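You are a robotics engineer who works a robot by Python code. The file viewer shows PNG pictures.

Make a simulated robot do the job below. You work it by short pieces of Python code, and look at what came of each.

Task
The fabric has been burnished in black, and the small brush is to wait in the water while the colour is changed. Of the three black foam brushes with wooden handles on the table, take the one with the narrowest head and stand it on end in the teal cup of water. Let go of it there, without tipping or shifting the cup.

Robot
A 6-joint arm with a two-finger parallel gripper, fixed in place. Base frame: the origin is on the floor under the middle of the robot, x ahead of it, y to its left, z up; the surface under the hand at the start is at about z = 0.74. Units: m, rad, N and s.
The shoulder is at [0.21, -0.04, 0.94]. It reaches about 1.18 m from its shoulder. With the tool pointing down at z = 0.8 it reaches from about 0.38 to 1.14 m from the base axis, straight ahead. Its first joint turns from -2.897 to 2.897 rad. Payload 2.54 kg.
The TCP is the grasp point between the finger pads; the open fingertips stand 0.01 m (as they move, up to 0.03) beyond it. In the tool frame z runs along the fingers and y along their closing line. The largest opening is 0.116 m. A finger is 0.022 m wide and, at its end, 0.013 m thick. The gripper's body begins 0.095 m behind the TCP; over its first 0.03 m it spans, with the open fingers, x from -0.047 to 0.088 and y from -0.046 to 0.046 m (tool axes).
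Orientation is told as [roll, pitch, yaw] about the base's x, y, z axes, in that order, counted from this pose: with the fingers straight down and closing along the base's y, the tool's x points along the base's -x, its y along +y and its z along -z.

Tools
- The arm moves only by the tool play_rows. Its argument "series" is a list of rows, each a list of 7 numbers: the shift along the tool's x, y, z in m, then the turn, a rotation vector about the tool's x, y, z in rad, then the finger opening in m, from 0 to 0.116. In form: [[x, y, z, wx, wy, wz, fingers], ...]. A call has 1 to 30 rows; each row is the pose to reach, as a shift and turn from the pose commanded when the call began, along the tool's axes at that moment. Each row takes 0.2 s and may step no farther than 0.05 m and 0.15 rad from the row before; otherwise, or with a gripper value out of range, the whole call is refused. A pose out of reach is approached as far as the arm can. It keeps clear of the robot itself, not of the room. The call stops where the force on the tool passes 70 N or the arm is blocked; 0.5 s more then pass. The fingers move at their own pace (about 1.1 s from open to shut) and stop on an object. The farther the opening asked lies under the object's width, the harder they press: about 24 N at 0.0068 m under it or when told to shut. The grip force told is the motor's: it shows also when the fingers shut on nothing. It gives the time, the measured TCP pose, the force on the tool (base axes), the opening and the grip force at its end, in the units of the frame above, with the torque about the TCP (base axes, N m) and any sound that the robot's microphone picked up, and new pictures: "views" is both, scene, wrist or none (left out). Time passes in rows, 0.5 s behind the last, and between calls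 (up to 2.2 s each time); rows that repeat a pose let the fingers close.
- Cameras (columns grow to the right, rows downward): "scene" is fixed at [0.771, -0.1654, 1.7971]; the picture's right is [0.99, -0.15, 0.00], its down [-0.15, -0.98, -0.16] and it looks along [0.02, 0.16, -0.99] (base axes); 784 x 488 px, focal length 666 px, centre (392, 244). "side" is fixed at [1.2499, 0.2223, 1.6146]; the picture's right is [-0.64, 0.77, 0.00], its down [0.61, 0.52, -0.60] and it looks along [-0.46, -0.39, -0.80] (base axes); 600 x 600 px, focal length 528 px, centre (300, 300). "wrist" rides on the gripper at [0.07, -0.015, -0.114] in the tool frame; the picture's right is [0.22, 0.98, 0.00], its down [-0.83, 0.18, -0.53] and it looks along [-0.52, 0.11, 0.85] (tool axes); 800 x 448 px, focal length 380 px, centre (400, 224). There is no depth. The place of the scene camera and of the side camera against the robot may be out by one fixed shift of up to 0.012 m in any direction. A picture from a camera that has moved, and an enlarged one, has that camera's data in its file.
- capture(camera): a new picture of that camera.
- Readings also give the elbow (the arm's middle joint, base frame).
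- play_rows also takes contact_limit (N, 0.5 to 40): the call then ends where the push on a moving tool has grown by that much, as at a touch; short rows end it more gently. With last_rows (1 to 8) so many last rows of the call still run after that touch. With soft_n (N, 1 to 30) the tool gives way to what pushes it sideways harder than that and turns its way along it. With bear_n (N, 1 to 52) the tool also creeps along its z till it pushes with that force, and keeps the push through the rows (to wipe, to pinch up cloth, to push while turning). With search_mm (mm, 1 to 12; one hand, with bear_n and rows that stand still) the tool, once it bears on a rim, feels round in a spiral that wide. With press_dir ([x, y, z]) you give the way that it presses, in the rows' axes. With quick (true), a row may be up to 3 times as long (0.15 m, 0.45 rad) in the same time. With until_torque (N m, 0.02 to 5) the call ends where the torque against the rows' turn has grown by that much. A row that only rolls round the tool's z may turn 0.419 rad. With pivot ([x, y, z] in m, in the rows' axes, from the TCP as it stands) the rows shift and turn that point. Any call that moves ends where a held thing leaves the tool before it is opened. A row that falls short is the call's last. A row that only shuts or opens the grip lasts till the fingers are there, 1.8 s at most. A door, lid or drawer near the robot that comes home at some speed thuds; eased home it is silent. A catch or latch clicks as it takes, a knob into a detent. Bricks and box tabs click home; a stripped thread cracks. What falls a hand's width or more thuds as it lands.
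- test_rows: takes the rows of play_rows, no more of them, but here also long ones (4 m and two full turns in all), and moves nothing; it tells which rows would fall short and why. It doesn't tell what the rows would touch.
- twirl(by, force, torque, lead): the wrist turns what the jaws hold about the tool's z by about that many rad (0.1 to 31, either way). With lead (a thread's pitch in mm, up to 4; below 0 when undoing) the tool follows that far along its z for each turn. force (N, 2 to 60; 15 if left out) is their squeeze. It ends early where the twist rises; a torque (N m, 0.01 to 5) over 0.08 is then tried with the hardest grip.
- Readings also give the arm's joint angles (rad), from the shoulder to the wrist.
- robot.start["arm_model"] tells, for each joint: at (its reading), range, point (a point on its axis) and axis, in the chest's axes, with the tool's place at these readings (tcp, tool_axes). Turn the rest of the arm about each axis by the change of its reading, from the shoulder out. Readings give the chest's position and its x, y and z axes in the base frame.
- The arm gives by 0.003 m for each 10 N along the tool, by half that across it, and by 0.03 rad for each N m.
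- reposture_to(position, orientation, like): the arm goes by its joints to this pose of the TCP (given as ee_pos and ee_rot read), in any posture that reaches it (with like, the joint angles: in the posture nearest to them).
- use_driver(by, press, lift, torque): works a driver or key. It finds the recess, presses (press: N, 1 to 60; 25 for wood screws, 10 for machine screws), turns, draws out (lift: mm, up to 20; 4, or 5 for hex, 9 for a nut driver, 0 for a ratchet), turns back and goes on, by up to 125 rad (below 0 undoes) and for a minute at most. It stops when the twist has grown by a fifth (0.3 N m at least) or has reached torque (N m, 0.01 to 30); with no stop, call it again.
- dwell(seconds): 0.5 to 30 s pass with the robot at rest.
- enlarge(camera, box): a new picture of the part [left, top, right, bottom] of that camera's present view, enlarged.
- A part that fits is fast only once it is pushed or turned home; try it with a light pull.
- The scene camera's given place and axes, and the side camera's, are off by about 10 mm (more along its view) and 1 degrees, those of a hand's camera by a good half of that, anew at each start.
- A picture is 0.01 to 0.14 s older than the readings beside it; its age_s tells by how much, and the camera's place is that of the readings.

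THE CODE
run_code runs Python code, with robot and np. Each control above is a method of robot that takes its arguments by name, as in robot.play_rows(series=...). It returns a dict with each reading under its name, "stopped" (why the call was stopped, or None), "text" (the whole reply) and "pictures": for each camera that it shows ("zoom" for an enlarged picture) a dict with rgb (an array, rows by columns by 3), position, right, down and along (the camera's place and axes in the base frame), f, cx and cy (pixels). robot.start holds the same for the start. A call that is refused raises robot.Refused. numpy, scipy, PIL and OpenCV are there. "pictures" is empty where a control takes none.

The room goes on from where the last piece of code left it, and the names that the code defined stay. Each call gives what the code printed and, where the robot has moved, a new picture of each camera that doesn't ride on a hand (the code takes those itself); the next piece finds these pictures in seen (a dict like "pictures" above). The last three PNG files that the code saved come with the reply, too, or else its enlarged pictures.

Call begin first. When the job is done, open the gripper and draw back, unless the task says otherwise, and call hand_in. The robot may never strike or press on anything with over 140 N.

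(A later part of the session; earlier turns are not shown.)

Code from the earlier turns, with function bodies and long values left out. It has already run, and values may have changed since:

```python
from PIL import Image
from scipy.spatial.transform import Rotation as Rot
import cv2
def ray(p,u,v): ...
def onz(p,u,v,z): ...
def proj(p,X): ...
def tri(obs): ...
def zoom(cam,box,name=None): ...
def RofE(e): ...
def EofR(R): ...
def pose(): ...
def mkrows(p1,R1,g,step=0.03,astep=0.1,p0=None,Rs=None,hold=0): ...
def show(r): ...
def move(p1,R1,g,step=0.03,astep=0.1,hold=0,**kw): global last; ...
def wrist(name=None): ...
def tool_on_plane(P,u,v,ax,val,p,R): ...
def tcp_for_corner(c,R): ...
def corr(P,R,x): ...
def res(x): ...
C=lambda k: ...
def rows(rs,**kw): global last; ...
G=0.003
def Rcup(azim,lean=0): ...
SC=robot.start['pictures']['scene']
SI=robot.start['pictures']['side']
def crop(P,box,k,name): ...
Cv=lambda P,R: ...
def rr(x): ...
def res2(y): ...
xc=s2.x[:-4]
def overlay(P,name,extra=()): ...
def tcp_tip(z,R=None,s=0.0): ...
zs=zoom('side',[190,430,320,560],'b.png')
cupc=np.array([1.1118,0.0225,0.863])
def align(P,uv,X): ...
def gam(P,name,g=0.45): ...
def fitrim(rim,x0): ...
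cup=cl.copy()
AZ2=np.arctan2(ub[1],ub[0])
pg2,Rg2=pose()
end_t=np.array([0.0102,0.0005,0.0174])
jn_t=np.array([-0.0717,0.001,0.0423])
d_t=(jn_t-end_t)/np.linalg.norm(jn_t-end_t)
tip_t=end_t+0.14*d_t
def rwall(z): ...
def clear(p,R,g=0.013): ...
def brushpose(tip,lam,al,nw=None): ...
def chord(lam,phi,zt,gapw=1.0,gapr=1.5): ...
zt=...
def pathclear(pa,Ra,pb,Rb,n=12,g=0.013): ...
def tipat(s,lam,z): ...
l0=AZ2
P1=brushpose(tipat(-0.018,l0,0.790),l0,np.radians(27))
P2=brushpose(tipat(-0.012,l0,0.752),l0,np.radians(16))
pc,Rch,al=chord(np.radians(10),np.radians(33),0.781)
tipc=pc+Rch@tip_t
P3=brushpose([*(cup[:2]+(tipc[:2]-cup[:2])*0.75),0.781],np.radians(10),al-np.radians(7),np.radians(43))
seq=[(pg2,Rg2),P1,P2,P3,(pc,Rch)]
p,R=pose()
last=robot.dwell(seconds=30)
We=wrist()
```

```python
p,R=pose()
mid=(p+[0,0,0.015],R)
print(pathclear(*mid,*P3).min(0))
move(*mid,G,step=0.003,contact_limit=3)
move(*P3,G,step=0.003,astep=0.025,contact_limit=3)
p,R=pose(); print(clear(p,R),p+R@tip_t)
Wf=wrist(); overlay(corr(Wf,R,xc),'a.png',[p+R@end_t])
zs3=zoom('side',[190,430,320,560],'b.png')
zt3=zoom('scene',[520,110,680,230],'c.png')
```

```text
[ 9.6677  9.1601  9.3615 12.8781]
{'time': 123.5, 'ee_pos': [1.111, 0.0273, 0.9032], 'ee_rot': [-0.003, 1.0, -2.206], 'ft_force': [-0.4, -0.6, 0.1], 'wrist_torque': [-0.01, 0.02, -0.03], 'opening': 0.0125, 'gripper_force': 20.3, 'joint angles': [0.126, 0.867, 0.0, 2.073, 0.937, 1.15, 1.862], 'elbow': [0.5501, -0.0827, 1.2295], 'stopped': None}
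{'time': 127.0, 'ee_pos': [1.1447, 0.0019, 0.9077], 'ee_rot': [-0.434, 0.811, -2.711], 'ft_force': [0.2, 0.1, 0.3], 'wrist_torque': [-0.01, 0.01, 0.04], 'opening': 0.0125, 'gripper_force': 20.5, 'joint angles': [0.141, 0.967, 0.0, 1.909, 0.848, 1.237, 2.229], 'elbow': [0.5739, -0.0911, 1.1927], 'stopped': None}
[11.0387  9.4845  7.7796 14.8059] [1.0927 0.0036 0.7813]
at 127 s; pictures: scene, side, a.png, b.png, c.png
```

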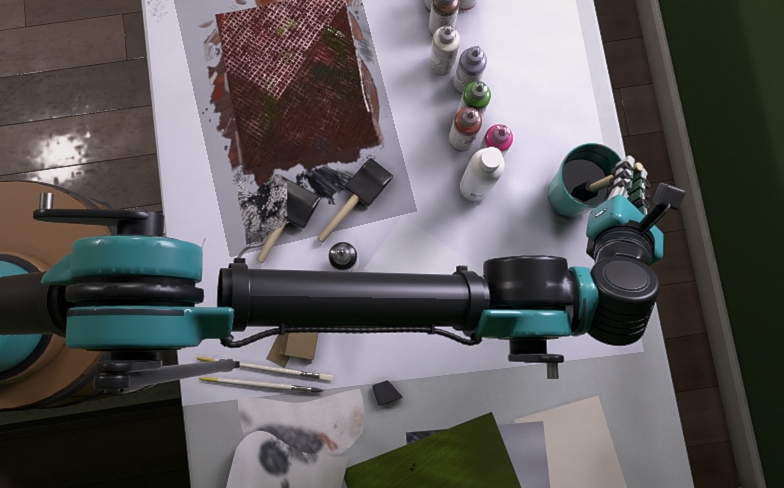

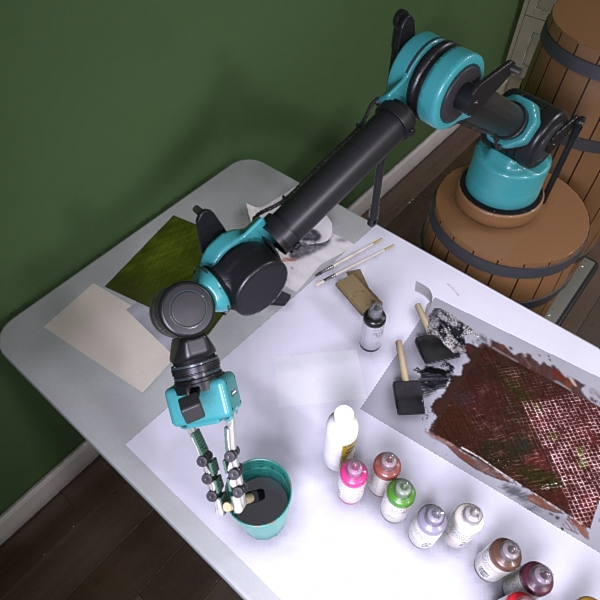

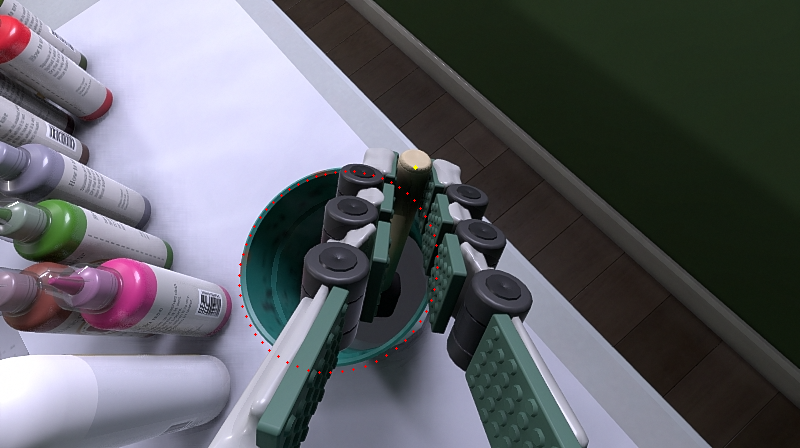

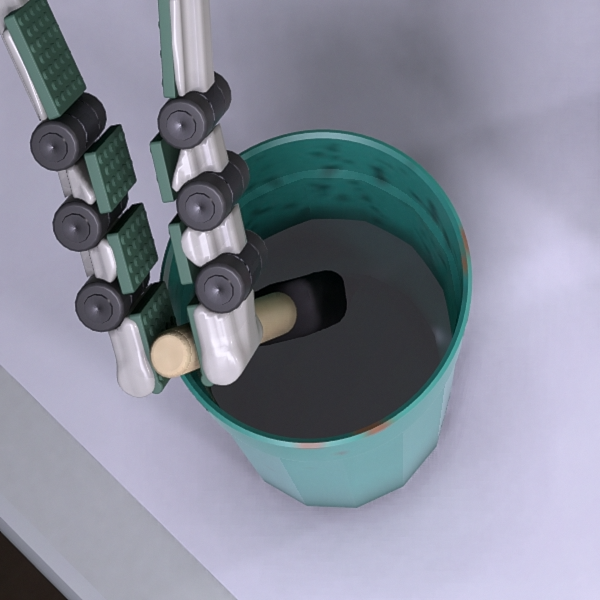

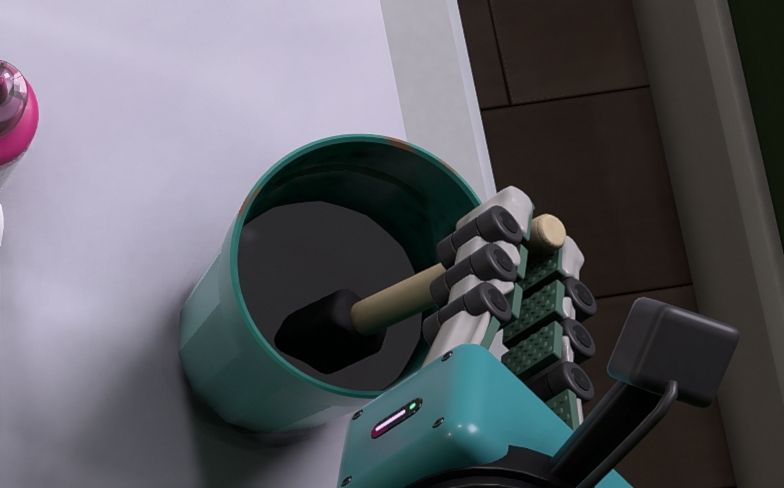

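```python
A=align(zs3,(316,289),cup[:3]); B=align(zt3,(365,266),cup[:3])
p,R=pose()
print('end',tri([(A,170,353),(B,549,232)]),p+R@end_t)
print('jn',tri([(A,280,310),(B,361,318)]),p+R@jn_t)
pc3,Rc3,al=chord(np.radians(10),np.radians(33),0.781,gapw=2.5,gapr=4)
move(pc3,Rc3,G,step=0.0008,astep=0.008,contact_limit=1.5)
p,R=pose(); print(clear(p,R),p+R@tip_t)
zs3=zoom('side',[190,430,320,560]); zt3=zoom('scene',[520,110,680,230])
def ov2(P,name,p,R,k=1):
    im=(255*(P['rgb']/255.)**0.6).astype(np.uint8).copy()
    for X in [p+R@end_t,p+R@jn_t,p+R@(tip_t+[0,0.0115,0]),p+R@(tip_t-[0,0.0115,0])]:
        q=proj(P,X); cv2.circle(im,(int(round(q[0])),int(round(q[1]))),2,(255,0,0),-1)
    Image.fromarray(im).save(name)
ov2(align(zs3,(316,289),cup[:3]),'b.png',p,R); ov2(align(zt3,(365,266),cup[:3]),'c.png',p,R)
zw3=zoom('wrist',[300,140,500,360],'a.png')
```

```text
end (array([1.158 , 0.0142, 0.9094]), [np.float64(0.00011097882786649425), np.float64(0.00011097882786658282)]) [1.1588 0.0159 0.9041]
jn (array([1.1163, 0.0099, 0.8311]), [np.float64(0.00031326398126864385), np.float64(0.0003132639812686657)]) [1.1183 0.0084 0.829 ]
{'time': 129.7, 'ee_pos': [1.1493, -0.0012, 0.9008], 'ee_rot': [-0.485, 0.737, -2.738], 'ft_force': [-0.5, -0.5, 0.4], 'wrist_torque': [0.0, 0.02, 0.02], 'opening': 0.0125, 'gripper_force': 20.3, 'joint angles': [0.143, 1.014, 0.0, 1.855, 0.822, 1.302, 2.286], 'elbow': [0.5836, -0.0939, 1.176], 'stopped': None}
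[4.6739 4.018  2.596  8.4444] [1.087  0.0004 0.7791]
at 130 s; pictures: scene, side, b.png, c.png, a.png
```

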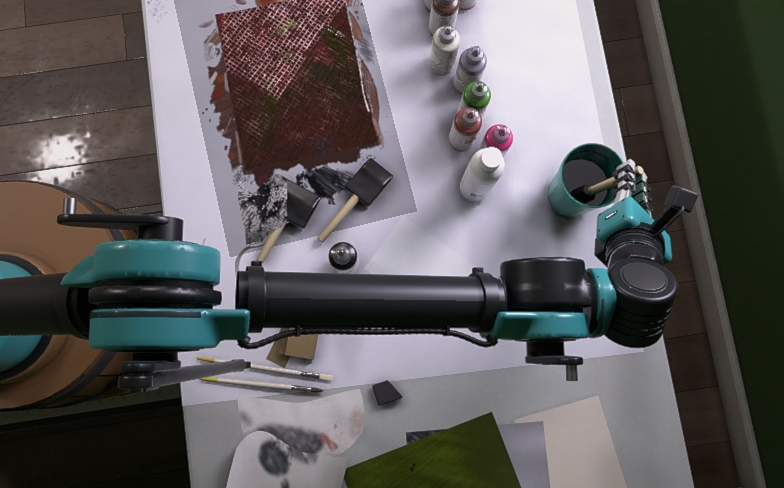

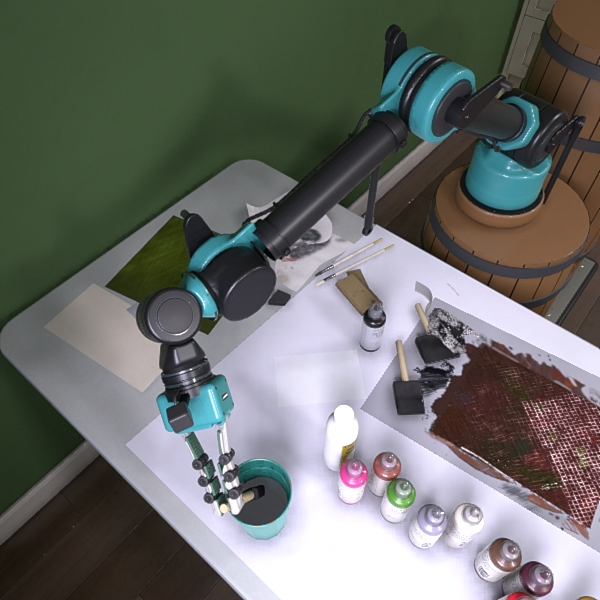

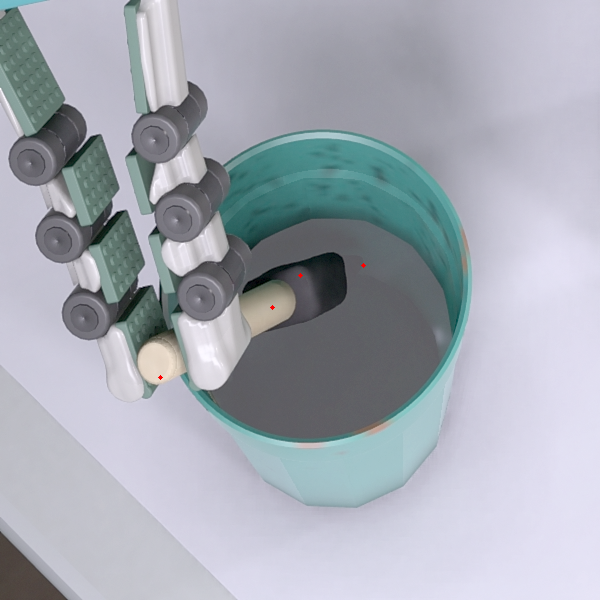

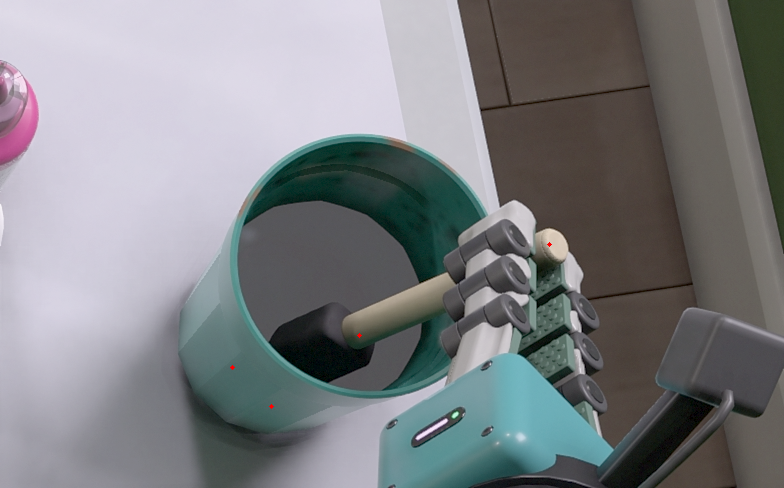

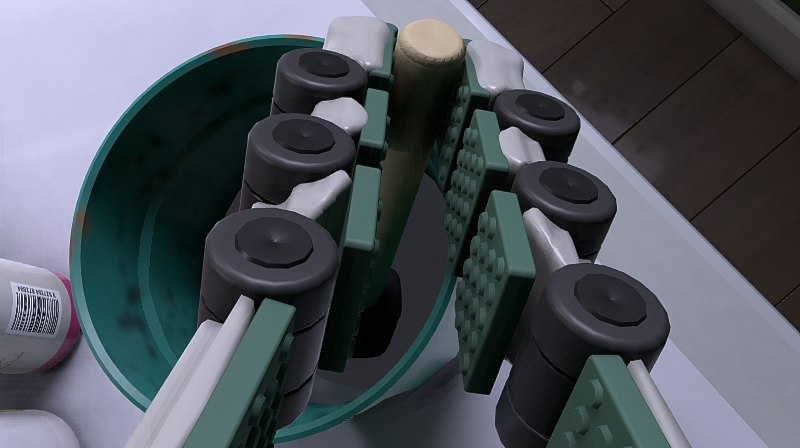

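```python
p,R=pose()
move(p+[-0.0005,-0.003,-0.002],R,G,step=0.0006,contact_limit=1.5)
p,R=pose(); print(clear(p,R),p+R@tip_t)
zs4=zoom('side',[190,430,320,560]); ov2(align(zs4,(316,289),cup[:3]),'a.png',p,R)
rows([[0,0,0,0,0,0,0.012],[0,0,0,0,0,0,0.016],[0,0,0,0,0,0,0.020],[0,0,0,0,0,0,0.023]]+[[0,0,0,0,0,0,0.023]]*6)
prel2,Rrel2=pose()
zs4=zoom('side',[190,430,320,560]); zt4=zoom('scene',[520,110,680,230])
ov2(align(zs4,(316,289),cup[:3]),'b.png',p,R); ov2(align(zt4,(365,266),cup[:3]),'c.png',p,R)
```

```text
{'time': 131.4, 'ee_pos': [1.1483, -0.0056, 0.8989], 'ee_rot': [-0.485, 0.737, -2.738], 'ft_force': [0.6, 0.1, 1.1], 'wrist_torque': [-0.03, -0.01, -0.04], 'opening': 0.0125, 'gripper_force': 20.7, 'joint angles': [0.148, 1.016, 0.0, 1.861, 0.824, 1.304, 2.283], 'elbow': [0.5821, -0.0983, 1.1768], 'stopped': None}
[ 1.6534 -0.4802  0.9897  6.8672] [ 1.086  -0.004   0.7772]
{'time': 133.8, 'ee_pos': [1.1476, -0.0046, 0.899], 'ee_rot': [-0.489, 0.732, -2.744], 'ft_force': [0.0, -0.4, 0.0], 'wrist_torque': [0.01, -0.02, -0.02], 'opening': 0.0227, 'gripper_force': 0.1, 'joint angles': [0.147, 1.016, 0.0, 1.861, 0.824, 1.306, 2.286], 'elbow': [0.5848, -0.0953, 1.174], 'stopped': None}
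at 134 s; pictures: scene, side, a.png, b.png, c.png
```

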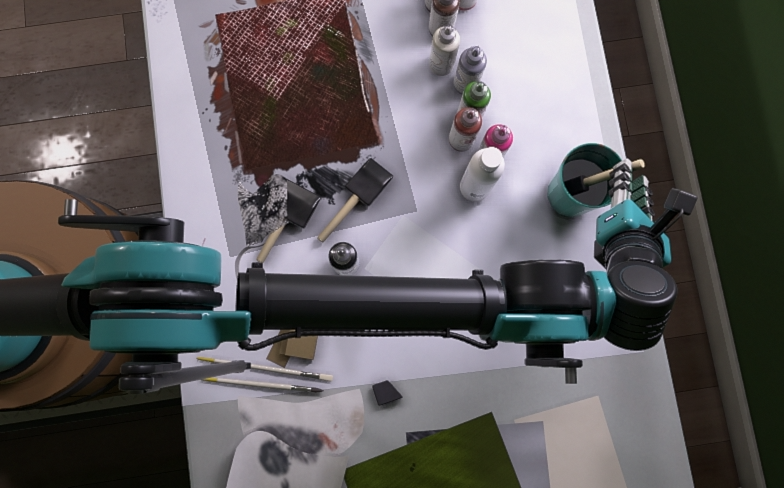

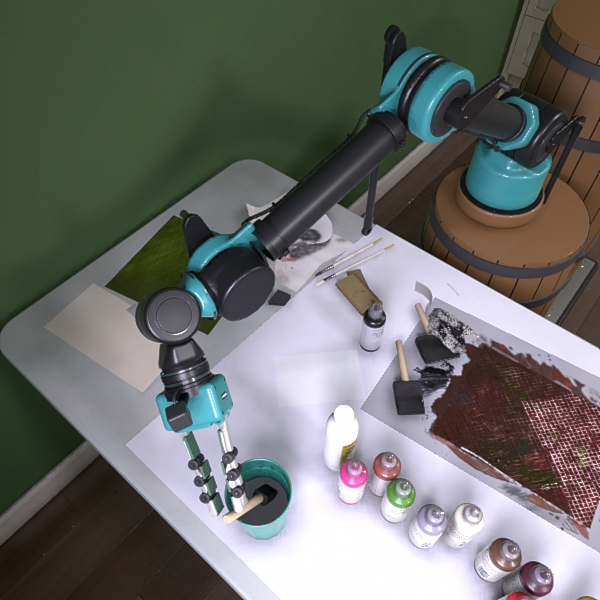

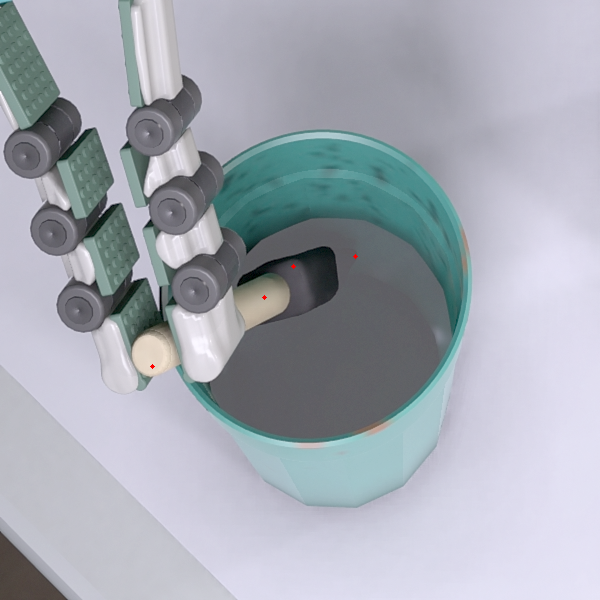

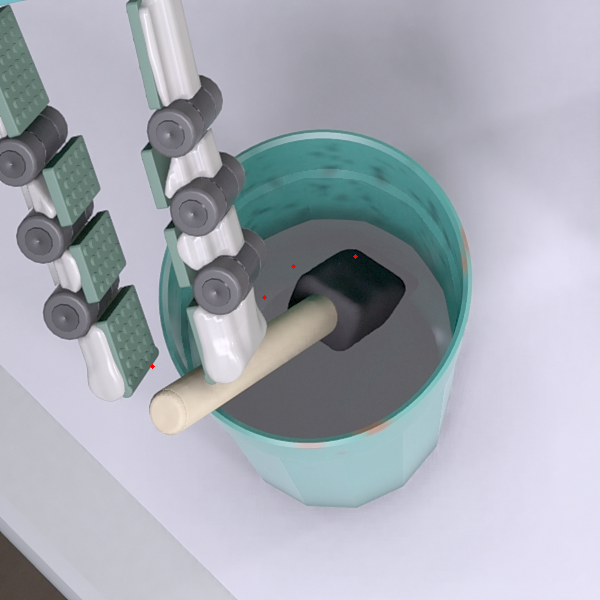

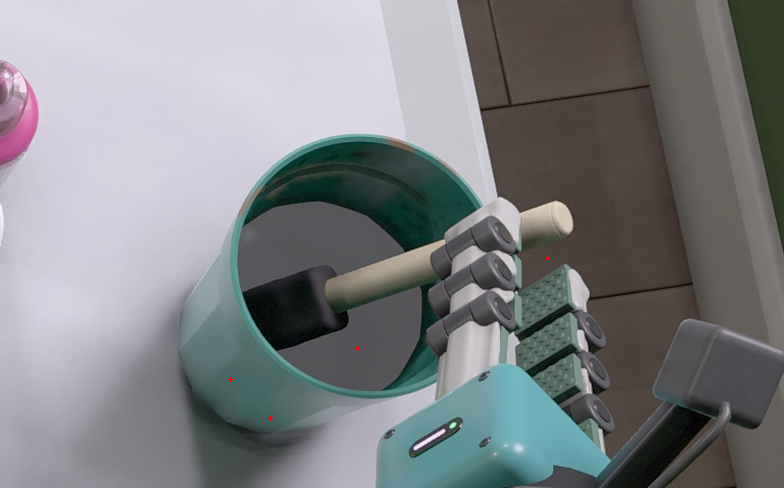

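```python
p,R=pose()
move(p-0.04*R[:,2]+[0,0,0.015],R,0.023,step=0.003,contact_limit=2)
p,R=pose()
move(p-0.05*R[:,2]+[-0.01,-0.02,0.0],R,0.05,step=0.01,hold=3)
Wg=wrist(); vg=(Wg,*pose())
zs5=zoom('side',[190,430,320,560],'b.png'); zt5=zoom('scene',[520,110,680,230],'c.png'); zw5=zoom('wrist',[230,0,560,200],'a.png')
```

```text
{'time': 137.9, 'ee_pos': [1.1347, -0.0315, 0.9399], 'ee_rot': [-0.489, 0.732, -2.744], 'ft_force': [-0.3, 0.0, -0.4], 'wrist_torque': [-0.04, 0.01, -0.01], 'opening': 0.0227, 'gripper_force': 0.0, 'joint angles': [0.182, 0.958, 0.0, 1.806, 0.829, 1.332, 2.264], 'elbow': [0.5678, -0.1045, 1.1947], 'stopped': None}
{'time': 140.3, 'ee_pos': [1.1054, -0.0857, 0.9735], 'ee_rot': [-0.489, 0.735, -2.744], 'ft_force': [-0.5, -0.5, -0.5], 'wrist_torque': [0.01, 0.0, 0.02], 'opening': 0.0499, 'gripper_force': 0.1, 'joint angles': [0.251, 0.89, 0.0, 1.784, 0.84, 1.384, 2.217], 'elbow': [0.5438, -0.1255, 1.2207], 'stopped': None}
at 140 s; pictures: scene, side, b.png, c.png, a.png
```

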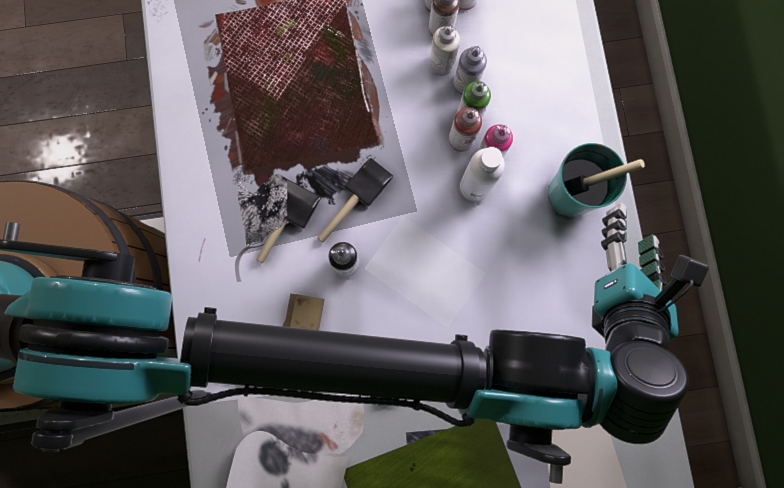

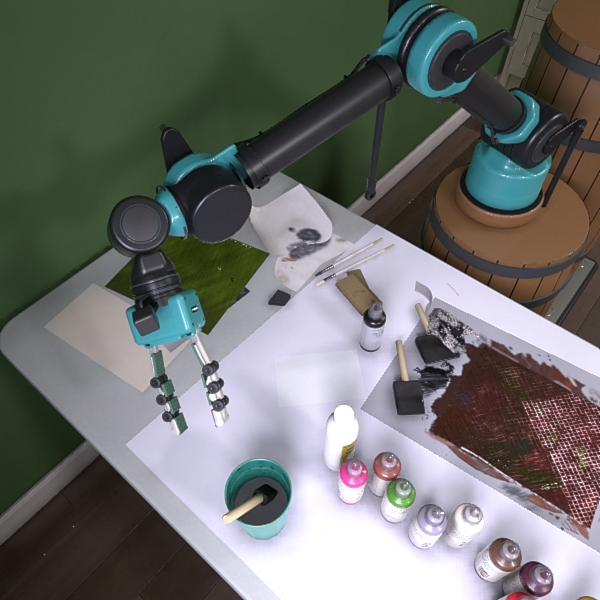

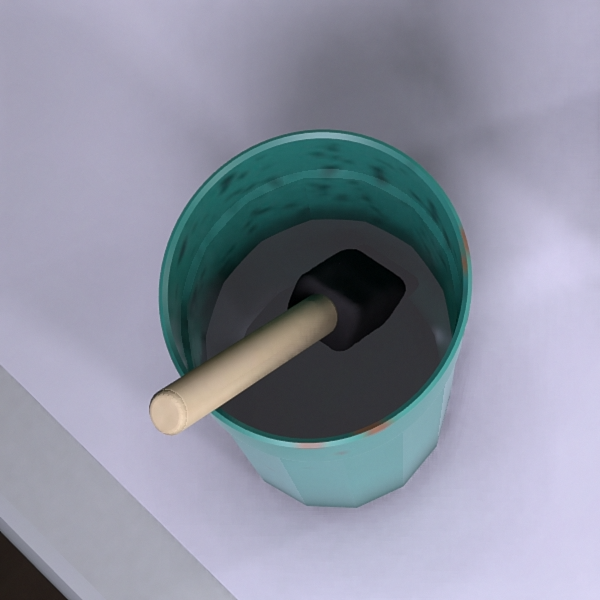

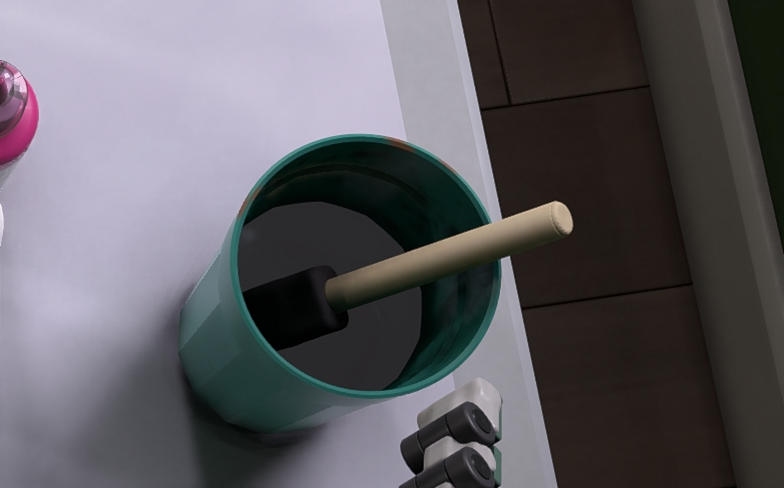

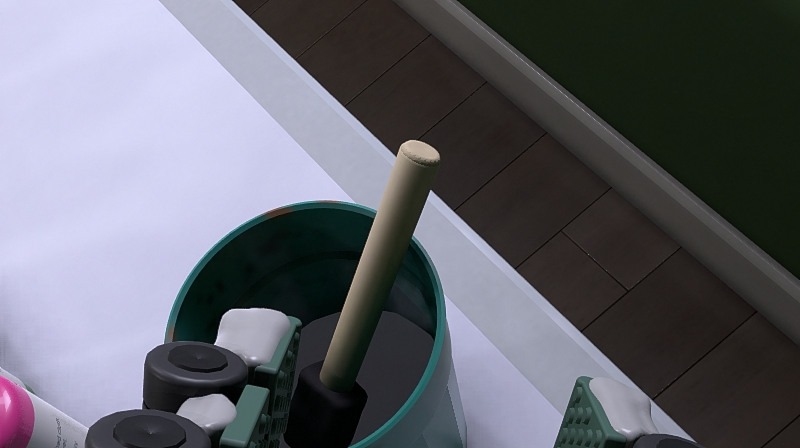

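```python
A=align(zs5,(316,289),cup[:3]); B=align(zt5,(365,266),cup[:3]); zw5c=corr(zw5,vg[2],xc)
def meas(eo,jo):
    e=tri(eo); j=tri(jo); dd=e[0]-j[0]; u=dd/np.linalg.norm(dd)
    print('end',e[0],np.round(e[1],4),'jn',j[0],np.round(j[1],4),'len',np.linalg.norm(dd).round(4),'tilt',np.degrees(np.arccos(u[2])).round(1),'az',np.degrees(np.arctan2(u[1],u[0])).round(1),'tip',j[0]-0.053*u)
    return e[0],j[0],u
m=meas([(A,167,412),(B,562,218)],[(A,319,313),(B,335,294)])
m=meas([(A,167,412),(B,562,218),(zw5c,420,152)],[(A,319,313),(B,335,294),(zw5c,337,380)])
A0=align(zs,(316,289),cup[:3]); B0=align(zt,(365,266),cup[:3])
_=meas([(A0,338,459),(B0,471,100)],[(A0,316,318),(B0,342,290)])
```

```text
end [1.1685 0.0213 0.897 ] [0.0003 0.0003] jn [1.1089 0.02   0.8309] [0.0006 0.0006] len 0.0891 tilt 42.0 az 1.2 tip [1.0734 0.0193 0.7915]
end [1.1685 0.0211 0.8956] [0.0003 0.0008 0.0006] jn [1.1094 0.0197 0.829 ] [0.0007 0.0012 0.0011] len 0.0891 tilt 41.6 az 1.4 tip [1.0743 0.0188 0.7893]
Traceback (most recent call last):
  File "code36", line 9, in <module>
    A0=align(zs,(316,289),cup[:3]); B0=align(zt,(365,266),cup[:3])
                                       ~~~~~^^^^^^^^^^^^^^^^^^^^^^
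  File "code23", line 4, in align
    Q=dict(P); o,dd=ray(P,*uv); e=(np.eye(3)-np.outer(dd,dd))@(X-o); Q['position']=o+e; return Q
TypeError: 'float' object is not iterable
at 140 s; pictures: none, as the robot has not moved
```

```python
p,R=pose()
move([1.0,-0.20,1.06],R,0.116,step=0.015)
move([0.62,-0.25,1.12],RofE([0,0,-0.6]),0.116,step=0.025,astep=0.09,hold=1)
last=robot.dwell(seconds=15); show(last)
zs6=zoom('side',[190,430,320,560],'b.png'); zt6=zoom('scene',[520,110,680,230],'c.png')
print('change in brush/cup view',np.abs(cv2.GaussianBlur(zs6['rgb'],(5,5),0).astype(int)-cv2.GaussianBlur(zs5['rgb'],(5,5),0)).mean())
now_si=robot.capture(camera='side')['pictures']['side']['rgb']; now_sc=robot.capture(camera='scene')['pictures']['scene']['rgb']
D1=np.clip(np.abs(now_si.astype(int)-SI['rgb'])*3,0,255).astype(np.uint8); D2=np.clip(np.abs(now_sc.astype(int)-SC['rgb'])*3,0,255).astype(np.uint8)
can=np.zeros((600,1384,3),np.uint8); can[:,:600]=D1; can[:488,600:]=D2; Image.fromarray(can).save('a.png')
```

```text
{'time': 143.1, 'ee_pos': [1.0003, -0.1987, 1.0607], 'ee_rot': [-0.482, 0.728, -2.74], 'ft_force': [-0.4, -0.4, 0.4], 'wrist_torque': [-0.03, -0.01, -0.01], 'opening': 0.1155, 'gripper_force': 0.1, 'joint angles': [0.428, 0.679, 0.0, 1.726, 0.846, 1.515, 2.1], 'elbow': [0.4674, -0.1586, 1.2874], 'stopped': None}
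{'time': 149.0, 'ee_pos': [0.6215, -0.253, 1.118], 'ee_rot': [0.006, -0.003, -0.599], 'ft_force': [-0.3, -0.3, 0.5], 'wrist_torque': [-0.01, -0.01, 0.04], 'opening': 0.1155, 'gripper_force': 0.1, 'joint angles': [0.482, -0.073, 0.0, 1.62, 0.007, 1.567, 0.117], 'elbow': [0.1787, -0.0278, 1.3851], 'stopped': None}
{'time': 164.0, 'ee_pos': [0.6214, -0.253, 1.118], 'ee_rot': [0.006, -0.003, -0.599], 'ft_force': [-0.2, -0.4, 0.2], 'wrist_torque': [0.03, 0.0, -0.01], 'opening': 0.1155, 'gripper_force': 0.1, 'joint angles': [0.482, -0.073, 0.0, 1.62, 0.007, 1.567, 0.117], 'elbow': [0.1787, -0.0278, 1.3851], 'stopped': None}
change in brush/cup view 0.39408796296296295
at 164 s; pictures: scene, side, b.png, c.png, a.png
```

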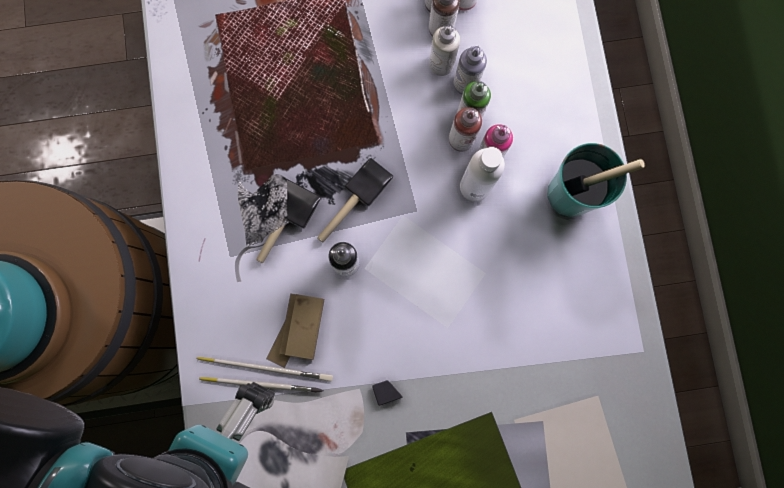

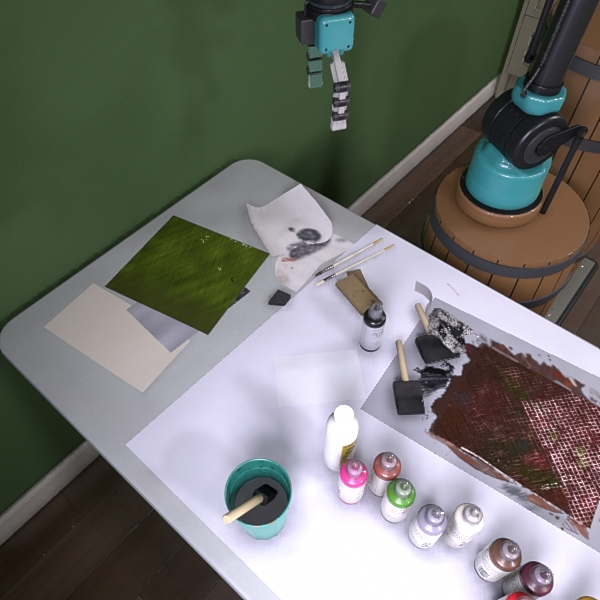

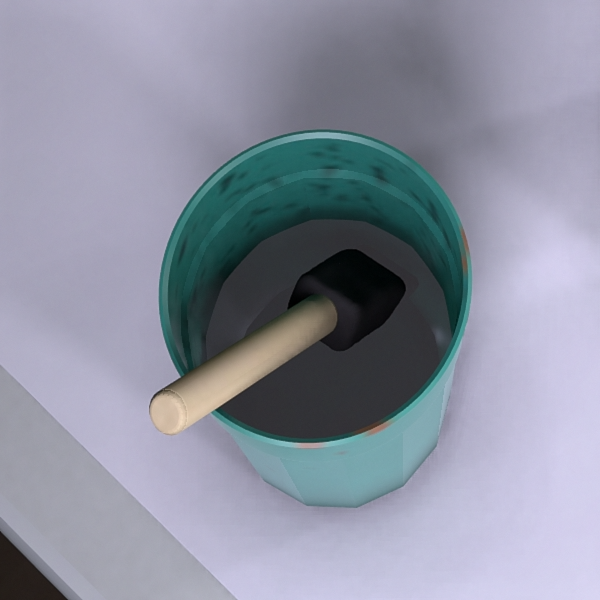

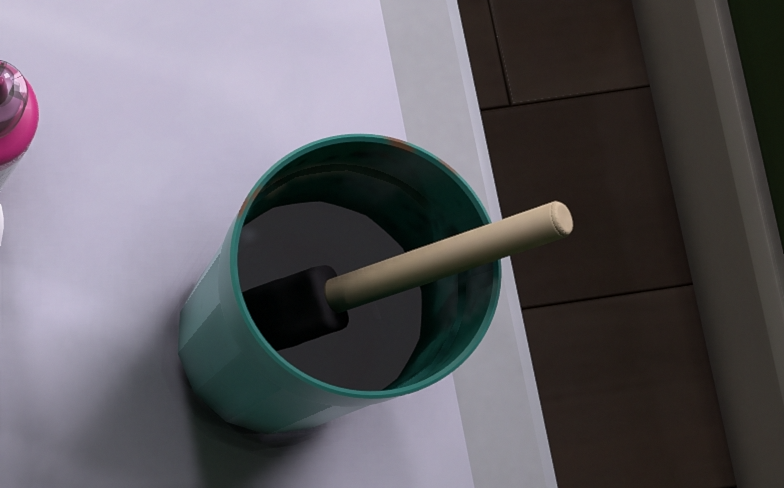

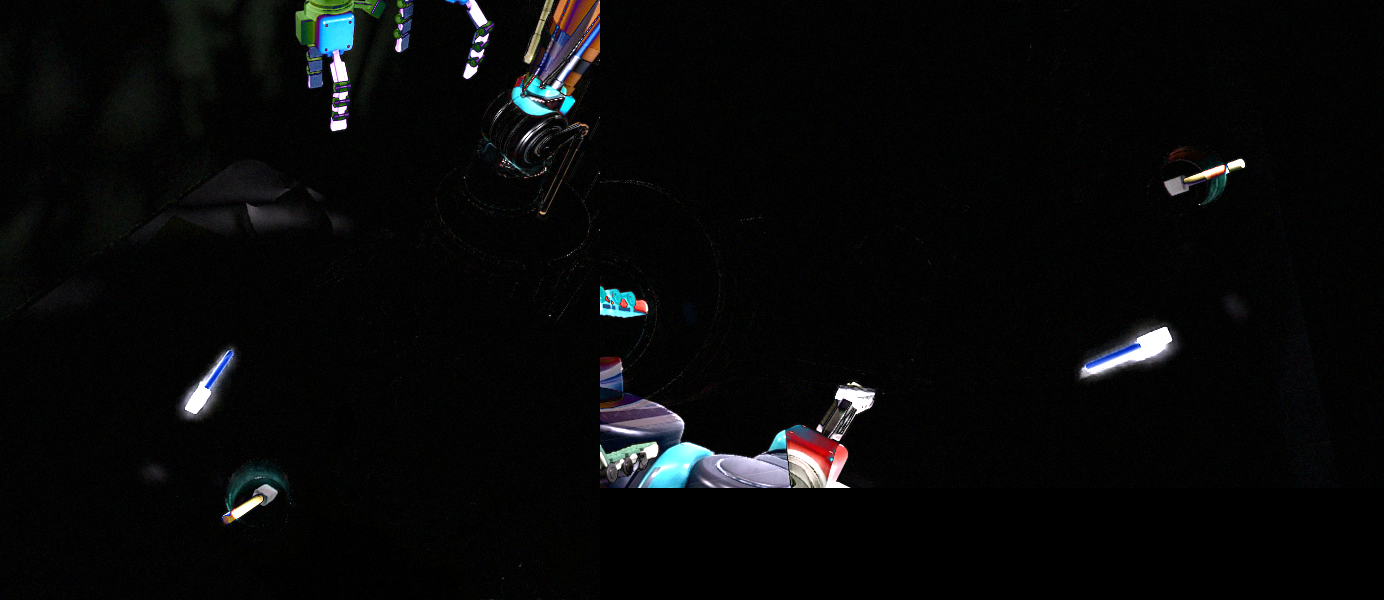

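Request:
hand_in()

```text
Handed in.
```

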